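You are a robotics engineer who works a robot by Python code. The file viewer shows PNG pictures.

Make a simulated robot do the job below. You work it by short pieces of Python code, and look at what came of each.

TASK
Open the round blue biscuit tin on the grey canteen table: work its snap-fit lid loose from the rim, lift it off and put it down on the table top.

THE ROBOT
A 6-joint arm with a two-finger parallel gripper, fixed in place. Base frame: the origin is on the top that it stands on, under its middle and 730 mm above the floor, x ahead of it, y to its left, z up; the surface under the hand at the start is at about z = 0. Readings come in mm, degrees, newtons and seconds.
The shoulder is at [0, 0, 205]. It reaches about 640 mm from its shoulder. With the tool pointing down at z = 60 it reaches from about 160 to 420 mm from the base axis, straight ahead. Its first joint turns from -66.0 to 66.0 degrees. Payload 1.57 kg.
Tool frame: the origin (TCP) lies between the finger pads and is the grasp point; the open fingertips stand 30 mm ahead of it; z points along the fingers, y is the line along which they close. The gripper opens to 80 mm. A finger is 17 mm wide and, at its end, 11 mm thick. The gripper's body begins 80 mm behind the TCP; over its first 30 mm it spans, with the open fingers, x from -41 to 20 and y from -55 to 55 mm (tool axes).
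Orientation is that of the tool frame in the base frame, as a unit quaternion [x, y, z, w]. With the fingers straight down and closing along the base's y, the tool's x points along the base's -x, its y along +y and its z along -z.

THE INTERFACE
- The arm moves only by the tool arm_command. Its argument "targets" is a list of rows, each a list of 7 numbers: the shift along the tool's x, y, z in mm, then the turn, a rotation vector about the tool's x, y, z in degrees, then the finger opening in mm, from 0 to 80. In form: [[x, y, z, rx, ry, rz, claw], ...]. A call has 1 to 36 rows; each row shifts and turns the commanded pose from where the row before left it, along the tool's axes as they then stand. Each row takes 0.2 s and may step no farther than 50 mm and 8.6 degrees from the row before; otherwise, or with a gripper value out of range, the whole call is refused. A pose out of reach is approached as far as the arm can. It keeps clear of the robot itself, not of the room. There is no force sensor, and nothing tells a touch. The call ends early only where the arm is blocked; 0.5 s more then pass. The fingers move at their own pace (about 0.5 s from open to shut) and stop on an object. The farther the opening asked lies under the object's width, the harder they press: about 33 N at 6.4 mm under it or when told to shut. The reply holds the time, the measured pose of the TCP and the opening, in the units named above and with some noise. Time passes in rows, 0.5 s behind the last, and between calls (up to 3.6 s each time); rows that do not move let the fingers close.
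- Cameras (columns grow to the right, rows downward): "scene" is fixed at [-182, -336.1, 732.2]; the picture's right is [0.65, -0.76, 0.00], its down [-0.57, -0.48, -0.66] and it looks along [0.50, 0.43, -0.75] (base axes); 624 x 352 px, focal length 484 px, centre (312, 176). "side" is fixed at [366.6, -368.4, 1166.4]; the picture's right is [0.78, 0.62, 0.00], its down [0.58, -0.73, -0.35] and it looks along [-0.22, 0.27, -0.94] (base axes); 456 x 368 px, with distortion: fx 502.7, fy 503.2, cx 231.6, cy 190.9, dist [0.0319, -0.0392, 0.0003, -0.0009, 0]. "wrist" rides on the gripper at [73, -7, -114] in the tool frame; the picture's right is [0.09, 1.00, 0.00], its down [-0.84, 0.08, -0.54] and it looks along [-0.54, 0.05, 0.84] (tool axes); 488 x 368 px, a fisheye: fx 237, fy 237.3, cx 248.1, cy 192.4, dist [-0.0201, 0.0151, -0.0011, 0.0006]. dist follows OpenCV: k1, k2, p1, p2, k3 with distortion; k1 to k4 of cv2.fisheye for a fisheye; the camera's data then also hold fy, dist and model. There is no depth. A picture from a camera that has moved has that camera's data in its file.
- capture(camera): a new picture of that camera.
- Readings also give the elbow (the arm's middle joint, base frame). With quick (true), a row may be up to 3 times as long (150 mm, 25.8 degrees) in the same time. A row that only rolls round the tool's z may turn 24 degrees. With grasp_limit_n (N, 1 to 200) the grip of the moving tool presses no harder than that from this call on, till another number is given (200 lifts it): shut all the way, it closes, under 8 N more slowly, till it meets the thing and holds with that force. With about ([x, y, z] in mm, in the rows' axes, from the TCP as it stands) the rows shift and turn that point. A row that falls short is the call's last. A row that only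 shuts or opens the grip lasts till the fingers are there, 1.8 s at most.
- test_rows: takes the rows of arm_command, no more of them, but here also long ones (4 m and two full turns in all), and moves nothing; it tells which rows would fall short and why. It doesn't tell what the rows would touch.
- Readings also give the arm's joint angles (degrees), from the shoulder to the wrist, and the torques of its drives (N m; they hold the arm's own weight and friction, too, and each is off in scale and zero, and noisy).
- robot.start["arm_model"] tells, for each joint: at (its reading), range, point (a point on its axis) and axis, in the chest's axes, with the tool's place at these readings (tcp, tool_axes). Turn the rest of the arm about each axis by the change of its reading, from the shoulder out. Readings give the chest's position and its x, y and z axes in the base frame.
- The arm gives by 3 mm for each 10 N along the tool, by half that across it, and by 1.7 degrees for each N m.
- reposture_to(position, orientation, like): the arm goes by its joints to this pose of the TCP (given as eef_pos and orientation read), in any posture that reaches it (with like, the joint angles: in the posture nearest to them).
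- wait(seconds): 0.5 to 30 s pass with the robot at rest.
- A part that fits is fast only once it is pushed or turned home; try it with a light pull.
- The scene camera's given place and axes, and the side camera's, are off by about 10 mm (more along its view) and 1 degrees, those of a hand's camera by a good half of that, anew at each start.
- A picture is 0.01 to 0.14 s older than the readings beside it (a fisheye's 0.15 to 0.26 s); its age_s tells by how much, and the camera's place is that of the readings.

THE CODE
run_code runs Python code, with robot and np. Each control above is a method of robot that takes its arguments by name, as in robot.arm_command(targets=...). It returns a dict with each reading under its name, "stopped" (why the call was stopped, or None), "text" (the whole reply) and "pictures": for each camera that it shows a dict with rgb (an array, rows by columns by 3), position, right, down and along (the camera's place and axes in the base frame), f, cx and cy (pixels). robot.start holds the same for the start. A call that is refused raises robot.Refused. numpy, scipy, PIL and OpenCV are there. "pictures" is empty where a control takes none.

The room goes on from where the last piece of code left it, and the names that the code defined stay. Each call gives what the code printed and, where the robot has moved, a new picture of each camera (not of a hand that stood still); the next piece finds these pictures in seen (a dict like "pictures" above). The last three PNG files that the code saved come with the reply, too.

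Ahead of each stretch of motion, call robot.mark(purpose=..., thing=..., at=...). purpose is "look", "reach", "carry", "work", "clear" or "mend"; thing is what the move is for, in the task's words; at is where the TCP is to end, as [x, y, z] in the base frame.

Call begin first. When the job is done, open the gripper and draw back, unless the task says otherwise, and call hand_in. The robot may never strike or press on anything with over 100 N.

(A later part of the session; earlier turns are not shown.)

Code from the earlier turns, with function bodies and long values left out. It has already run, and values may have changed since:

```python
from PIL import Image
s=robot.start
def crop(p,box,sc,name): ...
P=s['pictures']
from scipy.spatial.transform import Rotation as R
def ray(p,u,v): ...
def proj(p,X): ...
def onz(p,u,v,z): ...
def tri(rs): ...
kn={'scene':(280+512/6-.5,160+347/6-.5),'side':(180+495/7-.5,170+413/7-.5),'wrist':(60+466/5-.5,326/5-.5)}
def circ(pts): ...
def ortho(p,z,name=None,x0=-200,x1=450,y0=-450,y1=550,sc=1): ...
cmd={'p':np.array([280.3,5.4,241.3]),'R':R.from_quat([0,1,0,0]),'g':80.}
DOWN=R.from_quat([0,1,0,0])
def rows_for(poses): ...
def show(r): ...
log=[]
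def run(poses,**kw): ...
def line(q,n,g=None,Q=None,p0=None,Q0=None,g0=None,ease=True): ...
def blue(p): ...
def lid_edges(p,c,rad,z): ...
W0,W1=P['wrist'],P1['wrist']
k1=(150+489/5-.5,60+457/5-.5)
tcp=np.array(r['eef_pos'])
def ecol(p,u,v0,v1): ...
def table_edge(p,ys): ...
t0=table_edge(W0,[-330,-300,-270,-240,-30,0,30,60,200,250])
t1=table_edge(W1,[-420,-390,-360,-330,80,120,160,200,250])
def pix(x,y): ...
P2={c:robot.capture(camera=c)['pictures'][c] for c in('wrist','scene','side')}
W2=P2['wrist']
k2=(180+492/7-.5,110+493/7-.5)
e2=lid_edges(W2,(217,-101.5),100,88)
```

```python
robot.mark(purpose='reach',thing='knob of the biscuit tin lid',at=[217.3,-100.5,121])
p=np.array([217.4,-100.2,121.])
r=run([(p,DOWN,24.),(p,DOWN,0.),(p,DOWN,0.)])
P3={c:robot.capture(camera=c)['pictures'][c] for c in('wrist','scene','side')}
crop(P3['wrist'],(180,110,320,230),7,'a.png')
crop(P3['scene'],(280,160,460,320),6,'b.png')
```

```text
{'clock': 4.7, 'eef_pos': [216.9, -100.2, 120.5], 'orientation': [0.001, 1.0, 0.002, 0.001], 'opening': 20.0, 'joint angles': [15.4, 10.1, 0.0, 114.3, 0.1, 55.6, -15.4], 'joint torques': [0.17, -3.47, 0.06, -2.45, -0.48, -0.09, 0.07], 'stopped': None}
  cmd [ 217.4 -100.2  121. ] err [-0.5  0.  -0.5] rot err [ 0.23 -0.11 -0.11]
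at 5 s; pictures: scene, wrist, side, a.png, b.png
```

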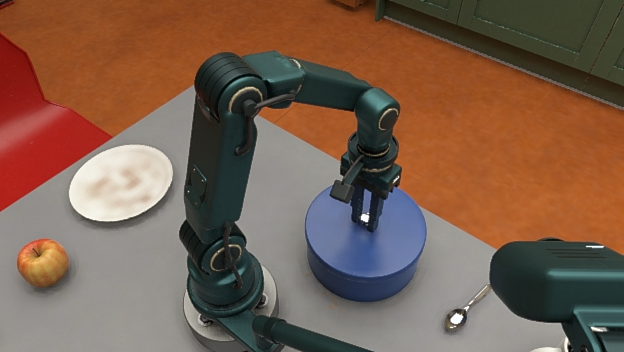

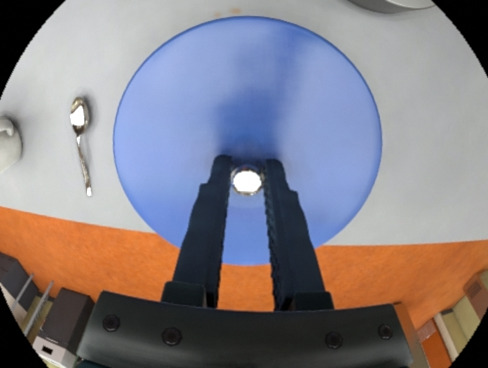

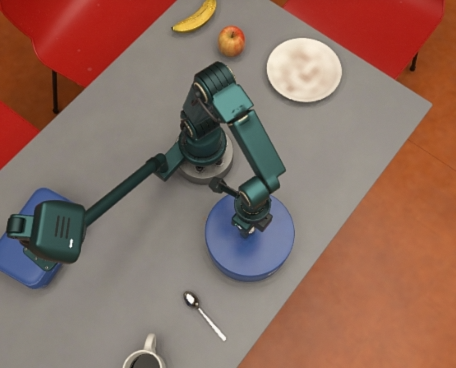

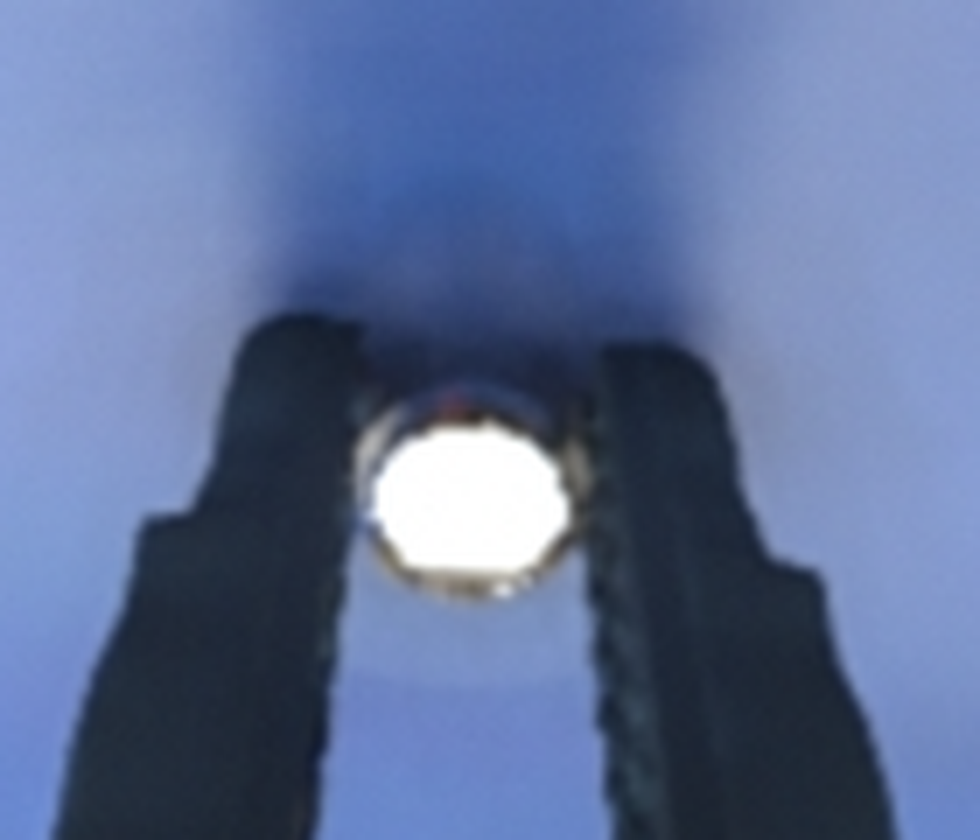

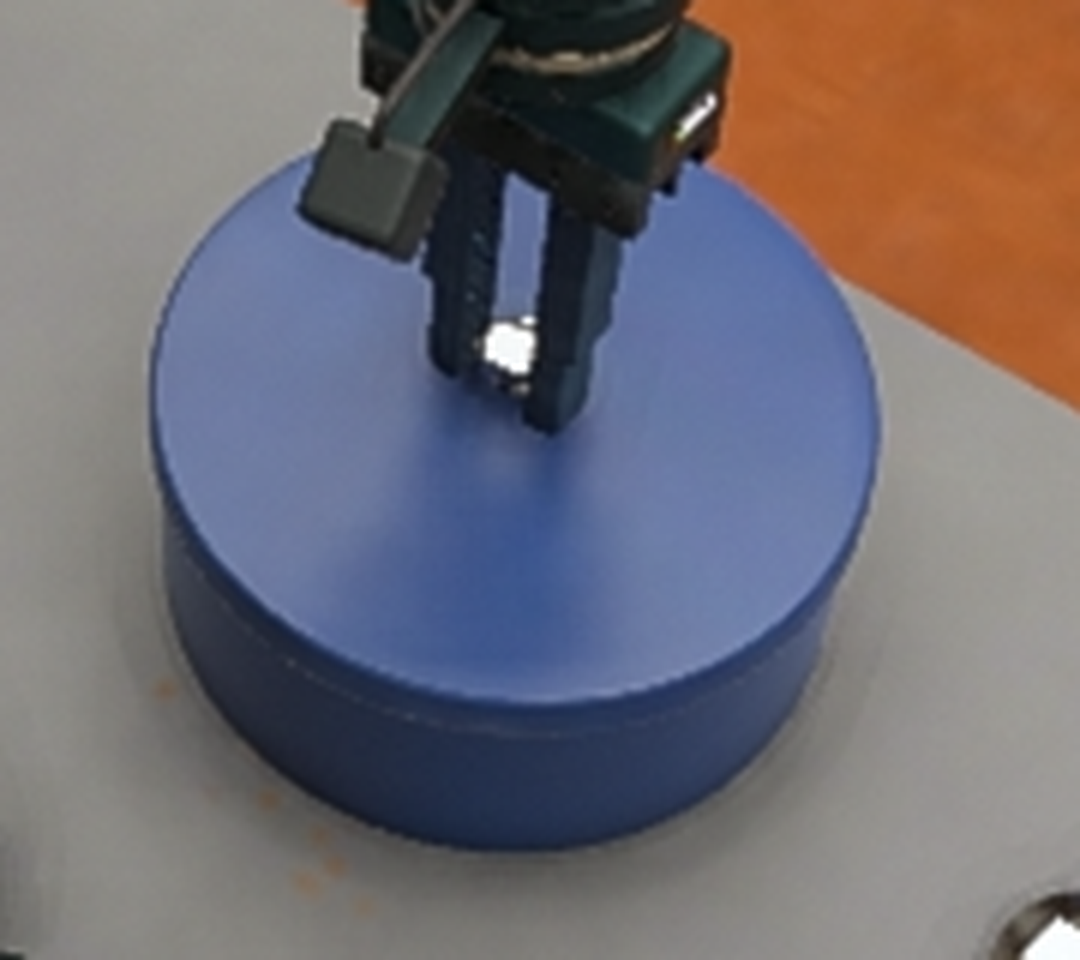

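```python
G=cmd['p'].copy(); piv=G-[0,0,36]
def rock(dz,deg):
    Q=R.from_rotvec([deg,0,0],degrees=True)
    return (piv+[0,0,dz]+Q.apply([0,0,36]),Q*DOWN,0.)
robot.mark(purpose='work',thing='snap-fit lid of the biscuit tin',at=list(map(float,G+[0,0,9])))
r=run([rock(1.5,.7),rock(3.5,1.5),rock(4.5,1.2),rock(5.5,0),rock(6.5,-1.2),rock(7.5,-1.5),rock(8.5,-.7),rock(9,0)])
P4={c:robot.capture(camera=c)['pictures'][c] for c in('wrist','scene','side')}
crop(P4['wrist'],(180,110,320,230),7,'a.png')
crop(P4['scene'],(280,160,460,320),6,'b.png')
crop(P4['side'],(180,170,320,300),7,'c.png')
```

```text
{'clock': 6.7, 'eef_pos': [218.1, -100.2, 130.4], 'orientation': [0.001, 1.0, 0.0, 0.0], 'opening': 20.0, 'joint angles': [14.8, 9.1, 0.0, 112.7, -0.1, 58.3, -14.8], 'joint torques': [0.71, -4.19, 0.07, -3.0, -0.32, 0.0, -0.05], 'stopped': None}
  cmd [ 217.4 -100.2  130. ] err [0.7 0.  0.4] rot err [ 0.    0.   -0.11]
at 7 s; pictures: scene, wrist, side, a.png, b.png, c.png
```

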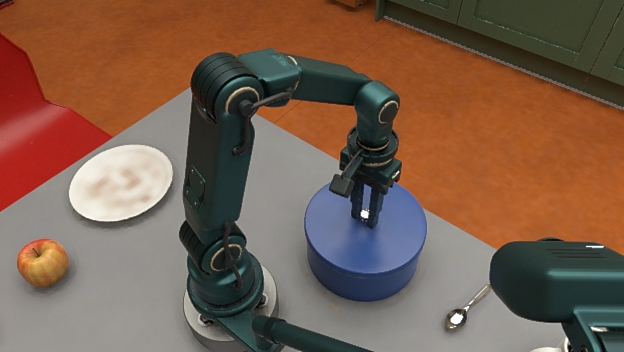

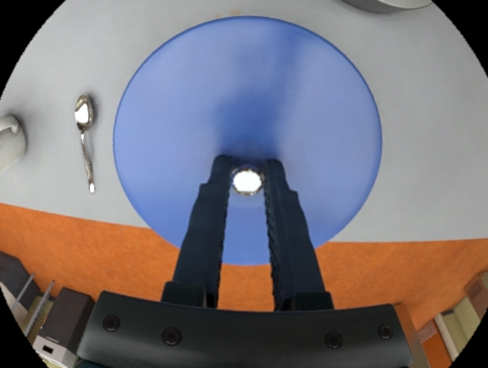

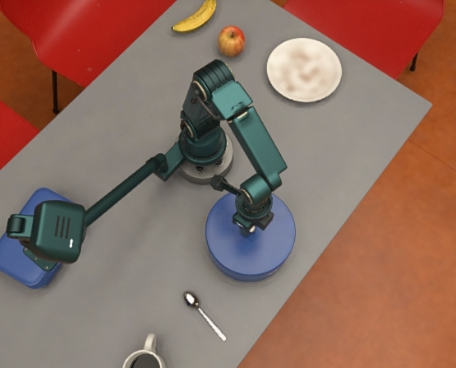

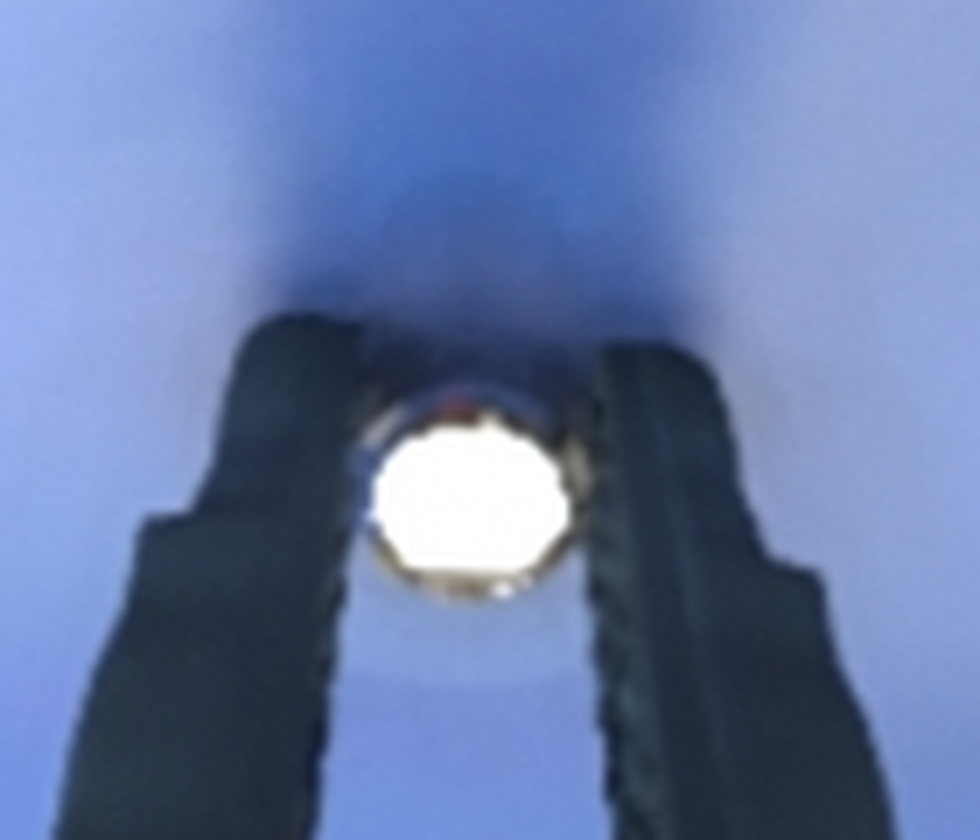

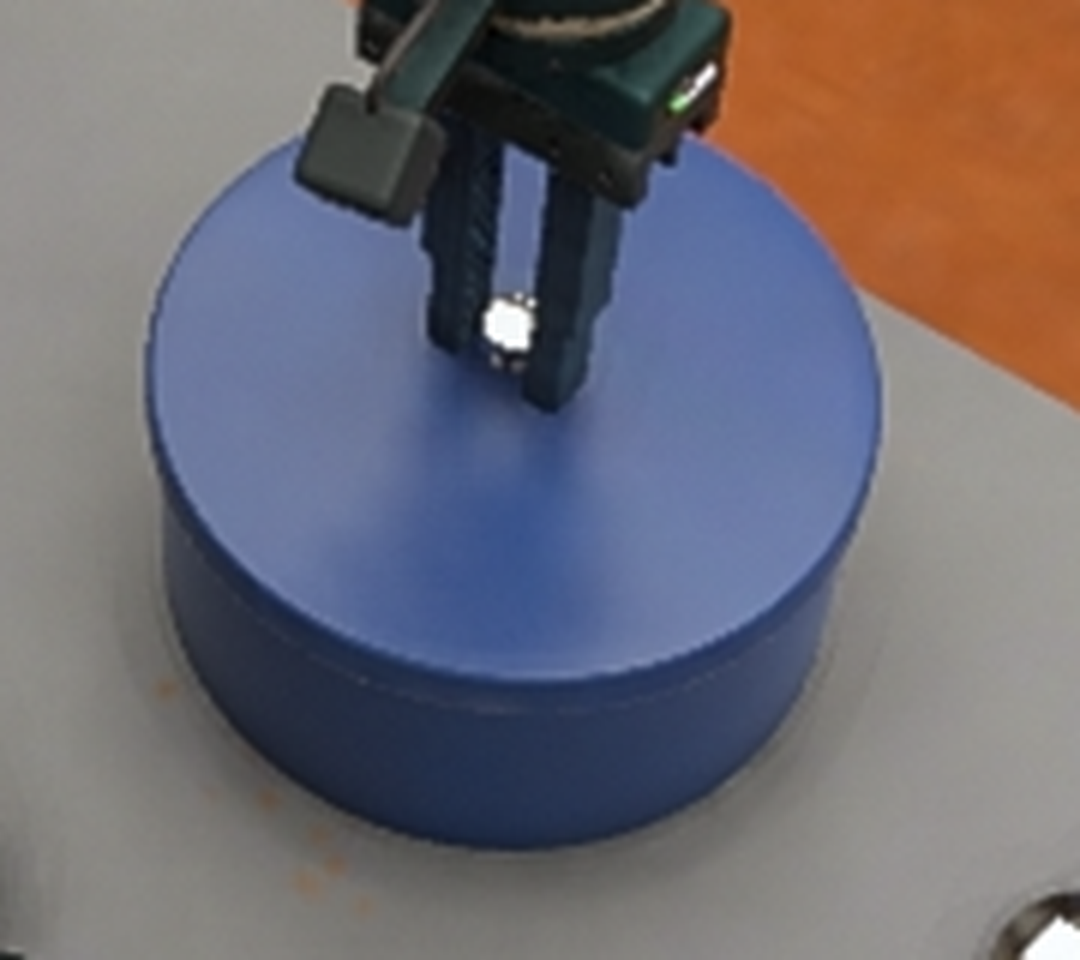

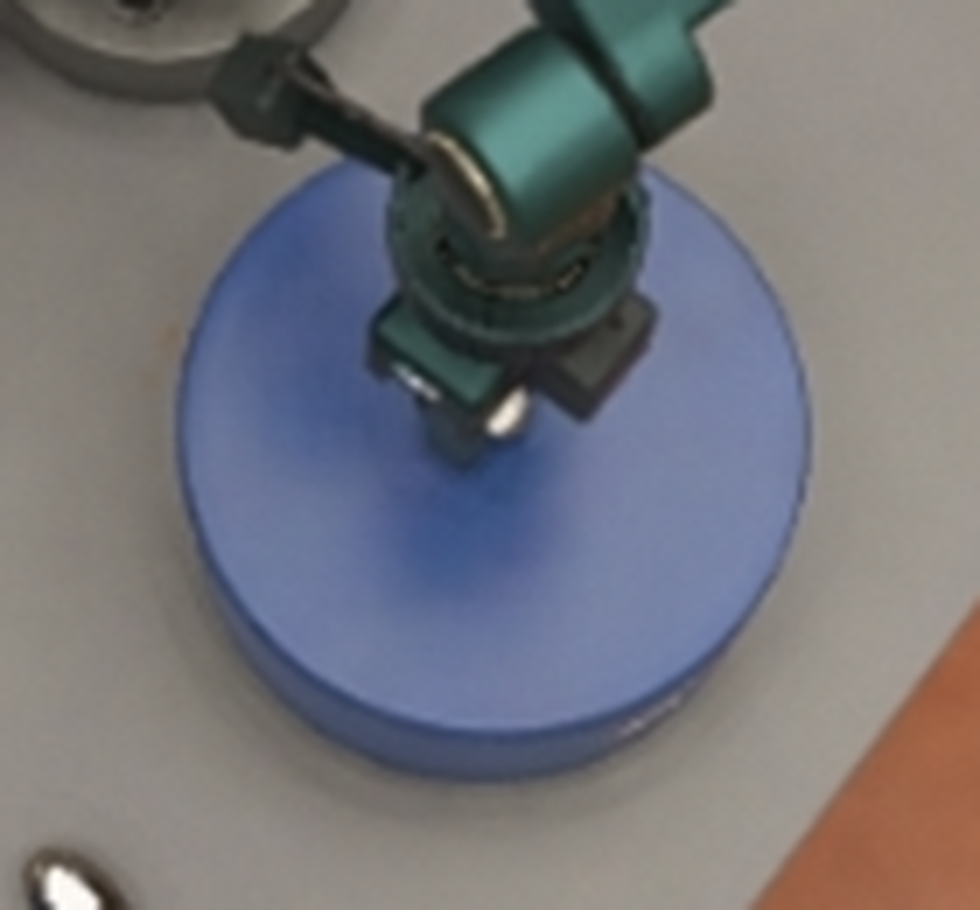

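```python
robot.mark(purpose='carry',thing='lid of the biscuit tin',at=[217.4,-100.2,170])
r=run(line(G+[0,0,49],6))
P5={c:robot.capture(camera=c)['pictures'][c] for c in('wrist','scene','side')}
crop(P5['scene'],(280,140,460,320),5,'b.png')
```

```text
{'clock': 8.3, 'eef_pos': [217.0, -98.7, 169.8], 'orientation': [0.001, 1.0, 0.0, 0.001], 'opening': 20.0, 'joint angles': [14.8, 5.6, 0.0, 104.5, -0.1, 69.9, -14.8], 'joint torques': [-0.26, -4.0, 0.07, -3.16, -0.44, 0.05, 0.04], 'stopped': None}
  cmd [ 217.4 -100.2  170. ] err [-0.4  1.5 -0.2] rot err [ 0.   -0.11 -0.11]
at 8 s; pictures: scene, wrist, side, b.png
```

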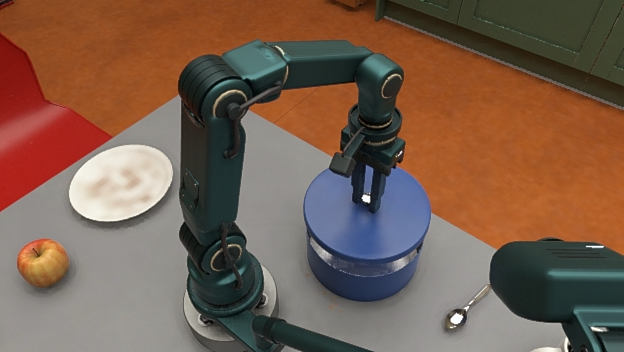

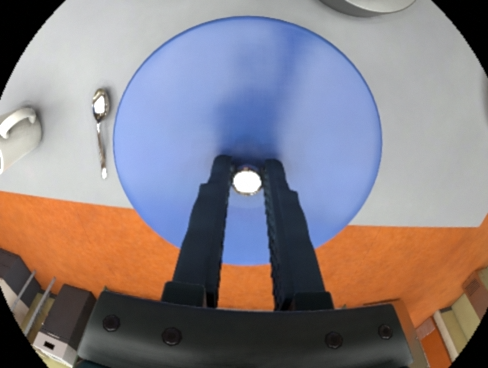

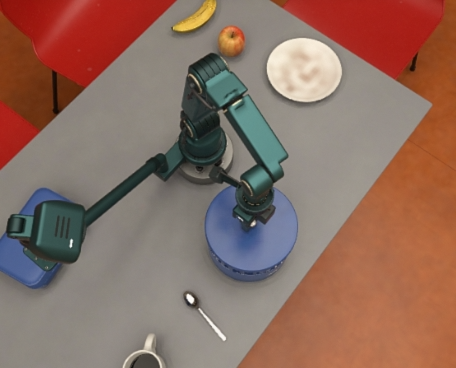

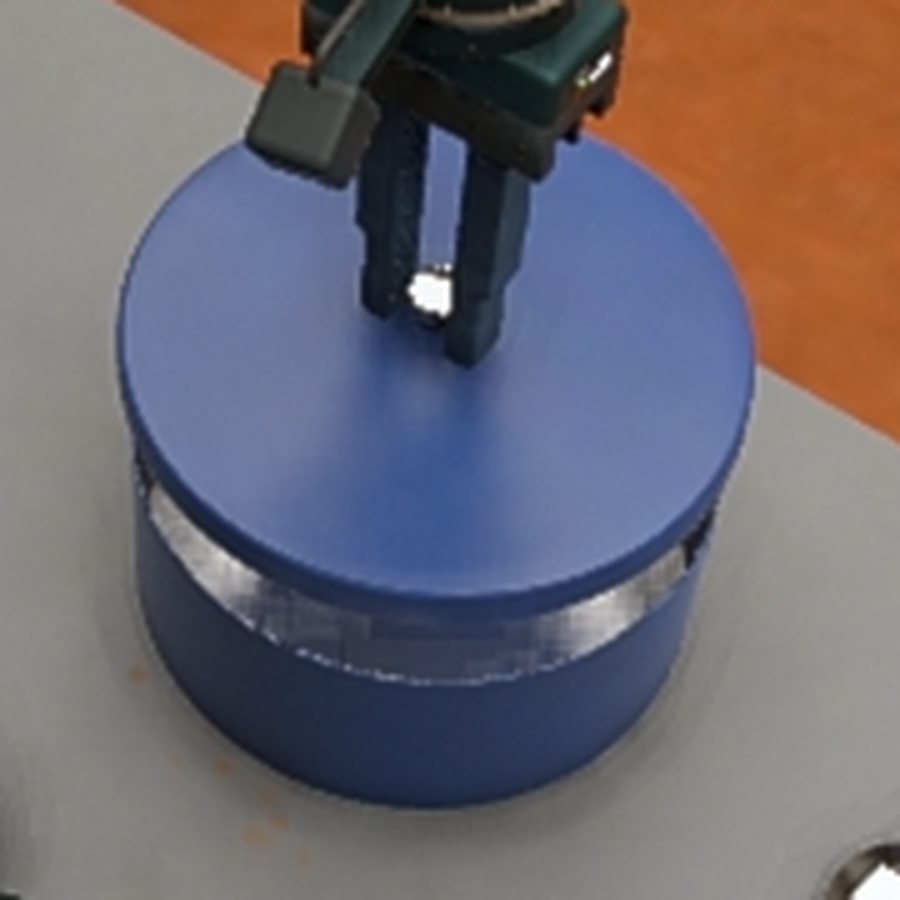

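```python
S=P5['scene']
crop(S,(335,245,405,285),14,'a.png')
# vertical scale at the near rim, in the scene camera's own frame
c=np.array([229.5,-100.5]); d=S['position'][:2]-c; d/=np.linalg.norm(d)
for z in (138,133,128,123,118,88,85,0): print(z,((proj(S,[*(c+d*98.4),z])[0]+.5)-[335,245])*14)
print(S['rgb'][252:282,368])
T=np.array([228.,148.,47.])
def carry_path():
    a=cmd['p'].copy(); out=[]
    n=17
    for i in range(1,n+1):
        t=i/n
        th=min(1,t/.62); th=th*th*(3-2*th)
        tv=np.clip((t-.44)/.56,0,1); tv=tv*tv*(3-2*tv)
        out.append((np.array([a[0]+(T[0]-a[0])*th,a[1]+(T[1]-a[1])*th,a[2]+(T[2]+3-a[2])*tv]),DOWN,0.))
    out+= [(T+[0,0,1.5],DOWN,0.),(T,DOWN,0.)]
    return out
cp=carry_path()
for p,_,_ in cp: print(p.round(1), 'gap to tin', round(np.linalg.norm(p[:2]-[217,-101])-199,1),'lid bottom',round(p[2]-46.5,1))
print(robot.test_rows(targets=rows_for(cp))['text'])
```

```text
138 [350.98183515 173.31313721]
133 [347.381098   199.43533444]
128 [343.81908739 225.27658301]
123 [340.2951819  250.84139114]
118 [336.80877332 276.13417112]
88 [316.64527837 422.41388287]
85 [314.69732992 436.54562637]
0 [264.09701667 803.63472741]
[[ 63  87 143]
 [ 66  90 145]
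 [ 69  92 146]
 [ 77 100 152]
 [ 78 100 151]
 [ 84 105 154]
 [ 83 103 149]
 [ 49  67 109]
 [ 30  46  82]
 [ 35  49  80]
 [ 40  53  82]
 [ 42  54  82]
 [ 47  57  83]
 [ 48  57  82]
 [ 48  57  81]
 [ 45  53  77]
 [ 53  60  83]
 [ 52  59  82]
 [ 52  59  82]
 [ 54  62  85]
 [ 54  61  84]
 [ 56  64  87]
 [ 55  63  85]
 [ 56  64  86]
 [ 70  78 103]
 [ 43  53  81]
 [ 37  49  79]
 [ 38  51  80]
 [ 38  52  80]
 [ 37  51  79]]
[217.7 -93.9 170. ] gap to tin -191.9 lid bottom 123.5
[218.4 -76.8 170. ] gap to tin -174.7 lid bottom 123.5
[219.5 -51.3 170. ] gap to tin -149.3 lid bottom 123.5
[220.8 -20.1 170. ] gap to tin -118.0 lid bottom 123.5
[222.3  14.4 170. ] gap to tin -83.5 lid bottom 123.5
[223.8  49.5 170. ] gap to tin -48.3 lid bottom 123.5
[225.2  82.8 170. ] gap to tin -15.0 lid bottom 123.5
[226.4 111.7 169. ] gap to tin 13.9 lid bottom 122.5
[227.4 133.7 161.8] gap to tin 35.9 lid bottom 115.3
[227.9 146.1 149.2] gap to tin 48.4 lid bottom 102.7
[228.  148.  132.9] gap to tin 50.2 lid bottom 86.4
[228.  148.  114.5] gap to tin 50.2 lid bottom 68.0
[228.  148.   95.8] gap to tin 50.2 lid bottom 49.3
[228.  148.   78.2] gap to tin 50.2 lid bottom 31.7
[228.  148.   63.7] gap to tin 50.2 lid bottom 17.2
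[228.  148.   53.7] gap to tin 50.2 lid bottom 7.2
[228. 148.  50.] gap to tin 50.2 lid bottom 3.5
[228.  148.   48.5] gap to tin 50.2 lid bottom 2.0
[228. 148.  47.] gap to tin 50.2 lid bottom 0.5
every row is in reach
at 8 s; pictures: scene, wrist, side, a.png
```

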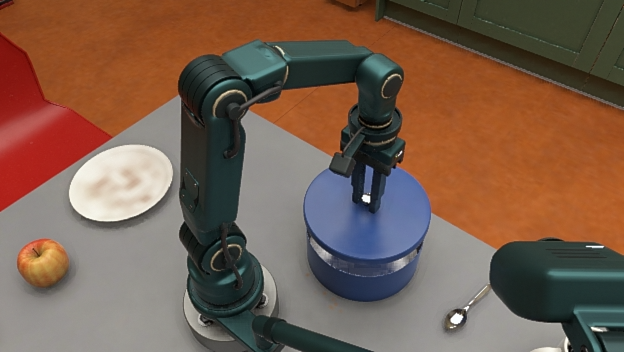

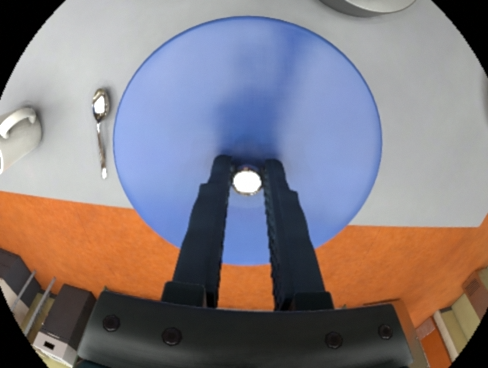

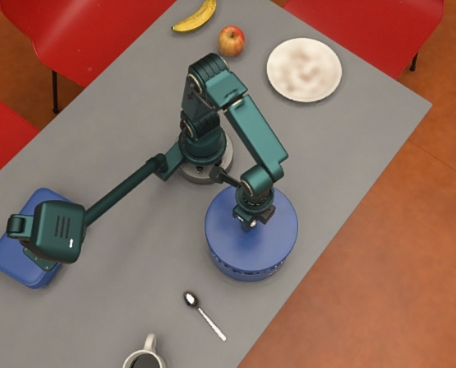

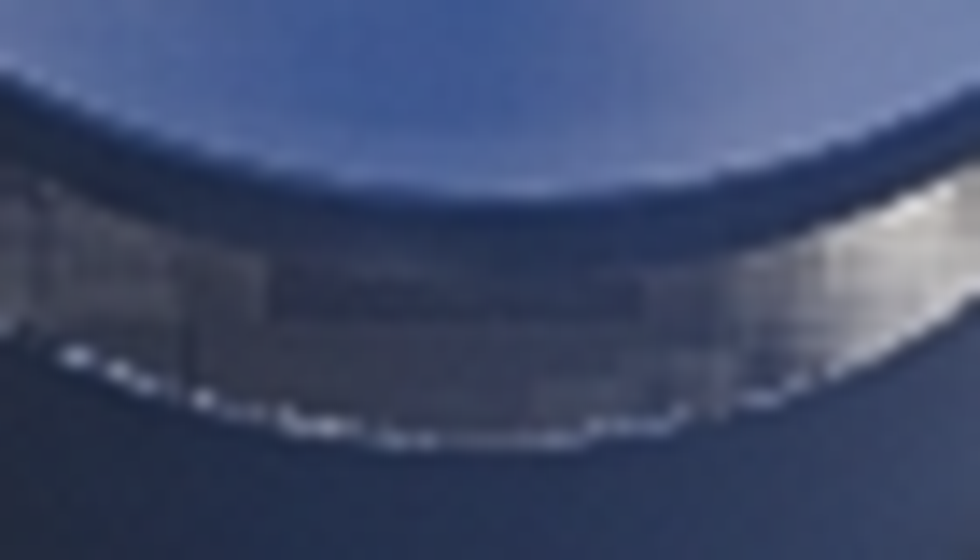

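```python
robot.mark(purpose='carry',thing='lid of the biscuit tin',at=list(map(float,T)))
r=run(cp)
P6={c:robot.capture(camera=c)['pictures'][c] for c in('wrist','scene','side')}
crop(P6['scene'],(170,90,350,240),6,'a.png')
crop(P6['side'],(250,80,390,220),7,'b.png')
def tipframe(W,t):
    e=lid_edges(W,t[:2],100,t[2]-32); return len(e),circ([onz(W,*u,t[2]-32)-t for u in e])
print(tipframe(P5['wrist'],np.array(log[-2]['eef_pos'])),tipframe(P6['wrist'],np.array(r['eef_pos'])))
```

```text
{'clock': 12.4, 'eef_pos': [228.3, 147.9, 49.7], 'orientation': [0.001, 1.0, 0.001, 0.001], 'opening': 20.0, 'joint angles': [-41.6, 27.5, 0.0, 112.1, 0.0, 40.4, 41.5], 'joint torques': [0.26, -2.52, 0.07, -1.04, -0.06, -0.46, -0.04], 'stopped': None}
  cmd [228. 148.  47.] err [ 0.3 -0.1  2.7] rot err [ 0.11 -0.11 -0.11]
(51, (array([  2.22106322,  -1.3255464 , 101.02413626]), np.float64(0.13264091512960946))) (76, (array([  0.49390202,  -0.68103505, 101.21214183]), np.float64(0.14715802204562003)))
at 12 s; pictures: scene, wrist, side, a.png, b.png
```

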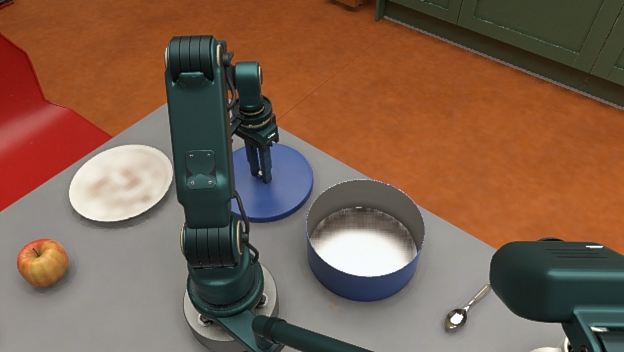

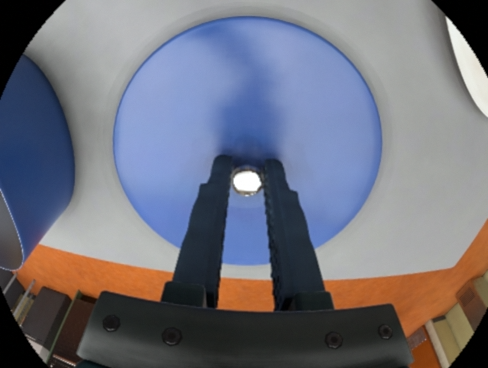

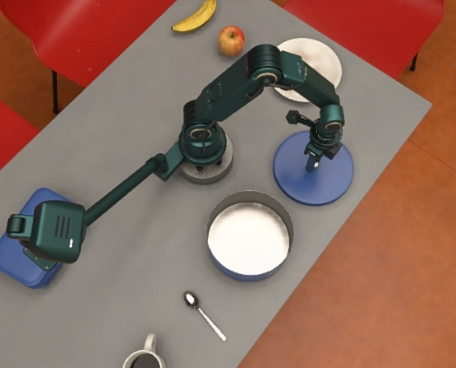

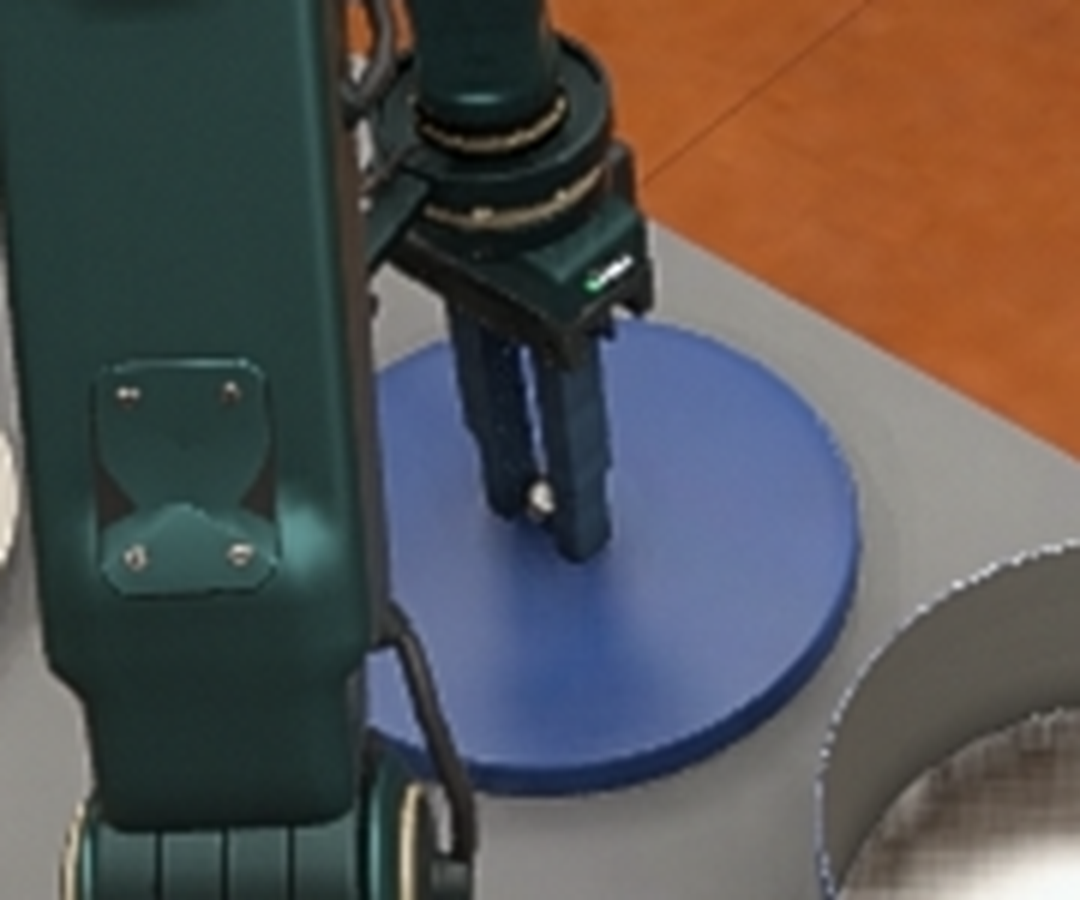

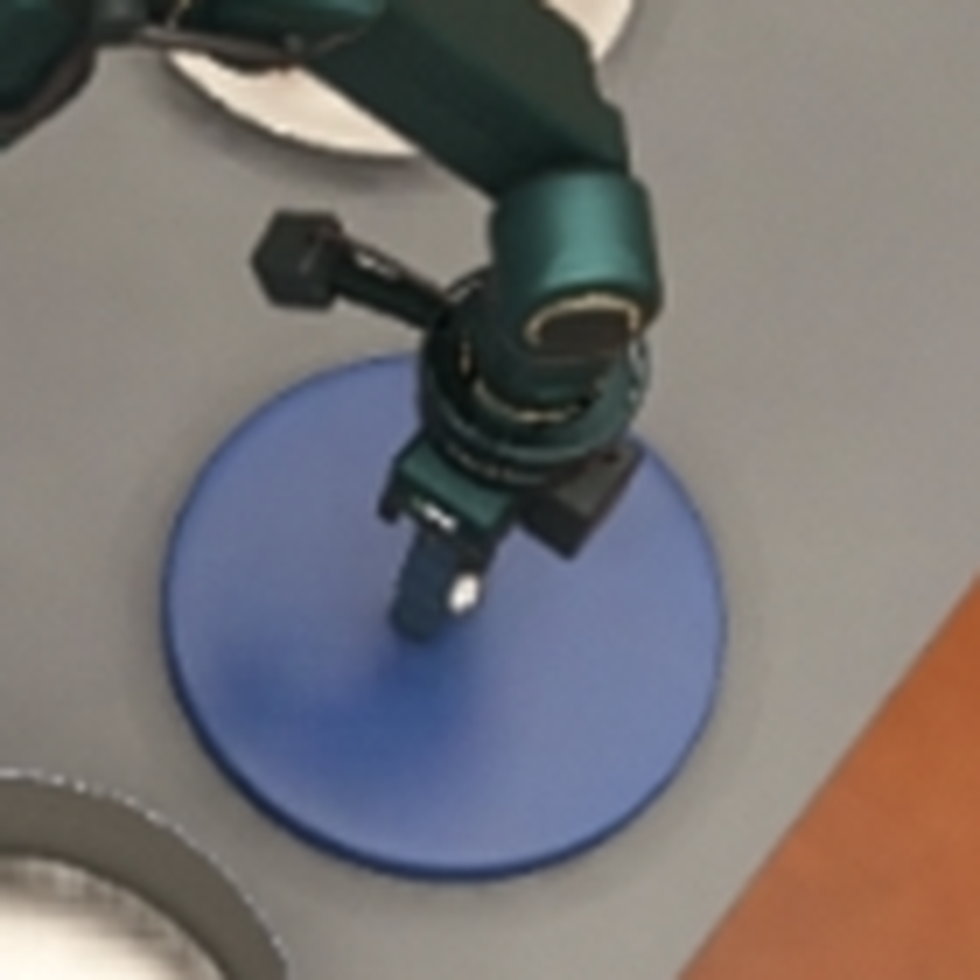

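```python
robot.mark(purpose='clear',thing='lid of the biscuit tin',at=[228,148,170])
p=T+[0,0,3]
poses=[(p,DOWN,50.),(p,DOWN,50.)]+[(q,Q,80.) for q,Q,g in line([228,148,170],7,p0=p)]
r=run(poses)
P7={c:robot.capture(camera=c)['pictures'][c] for c in('wrist','scene','side')}
W=P7['wrist']; e=lid_edges(W,(229,147),100,17)
print(len(e),circ([onz(W,*u,17) for u in e]))
a=P['side']['rgb']; b=P7['side']['rgb']
Image.fromarray(np.hstack([a,b])).resize((1824,736),Image.LANCZOS).save('a.png')
crop(P7['scene'],(200,110,460,320),4,'b.png')
```

```text
{'clock': 14.6, 'eef_pos': [227.0, 146.5, 170.5], 'orientation': [0.0, 1.0, 0.002, 0.002], 'opening': 79.8, 'joint angles': [-41.6, 13.6, 0.0, 94.0, 0.0, 72.3, 41.6], 'joint torques': [0.08, -3.88, 0.08, -2.93, -0.4, 0.06, 0.01], 'stopped': None}
  cmd [228. 148. 170.] err [-1.  -1.5  0.5] rot err [ 0.23 -0.23  0.  ]
82 (array([230.18703121, 148.52731887, 100.75712318]), np.float64(0.1642707190994165))
at 15 s; pictures: scene, wrist, side, a.png, b.png
```

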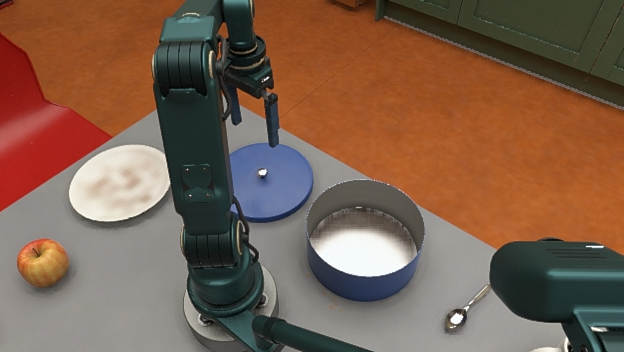

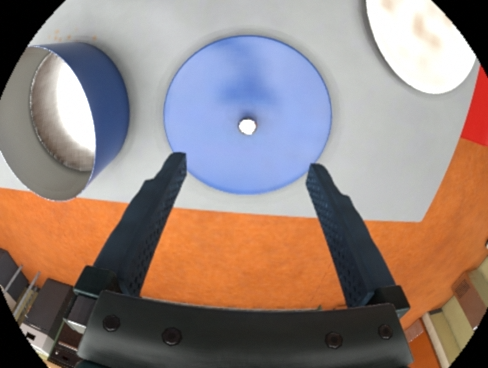

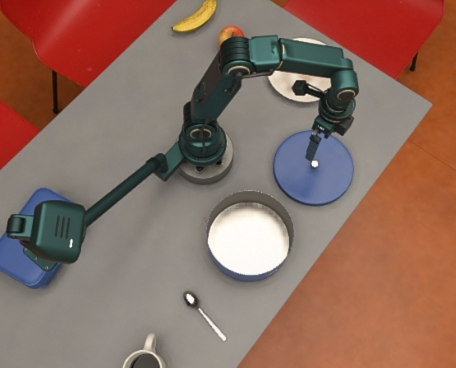

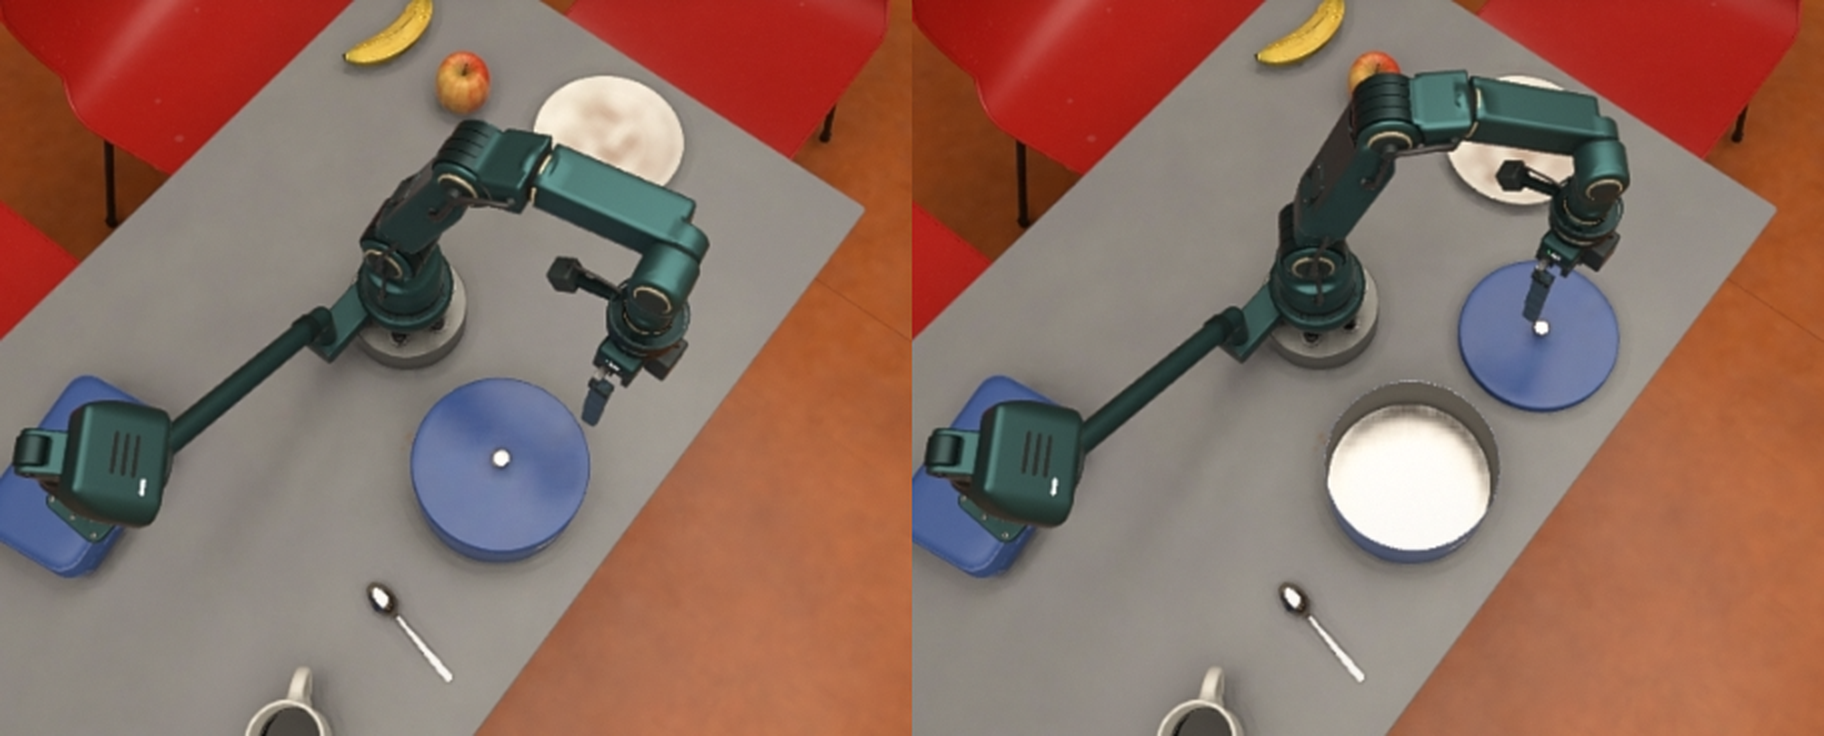

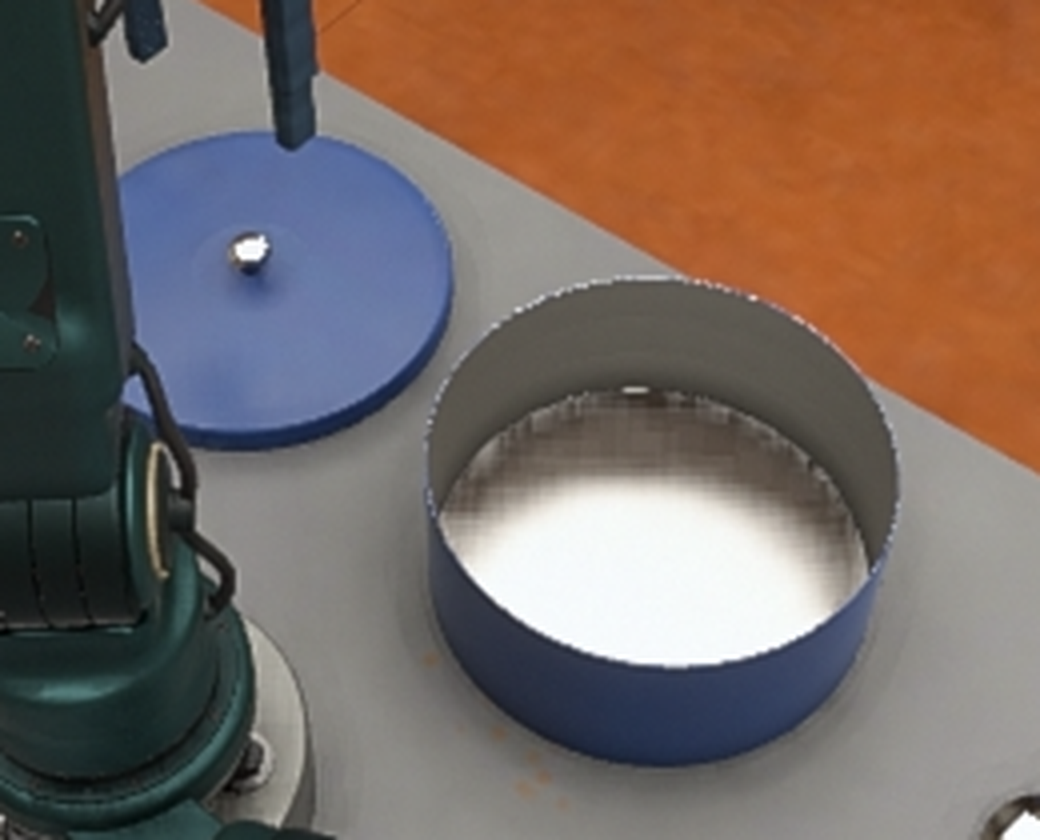

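Request:
hand_in()

```text
Handed in.
```

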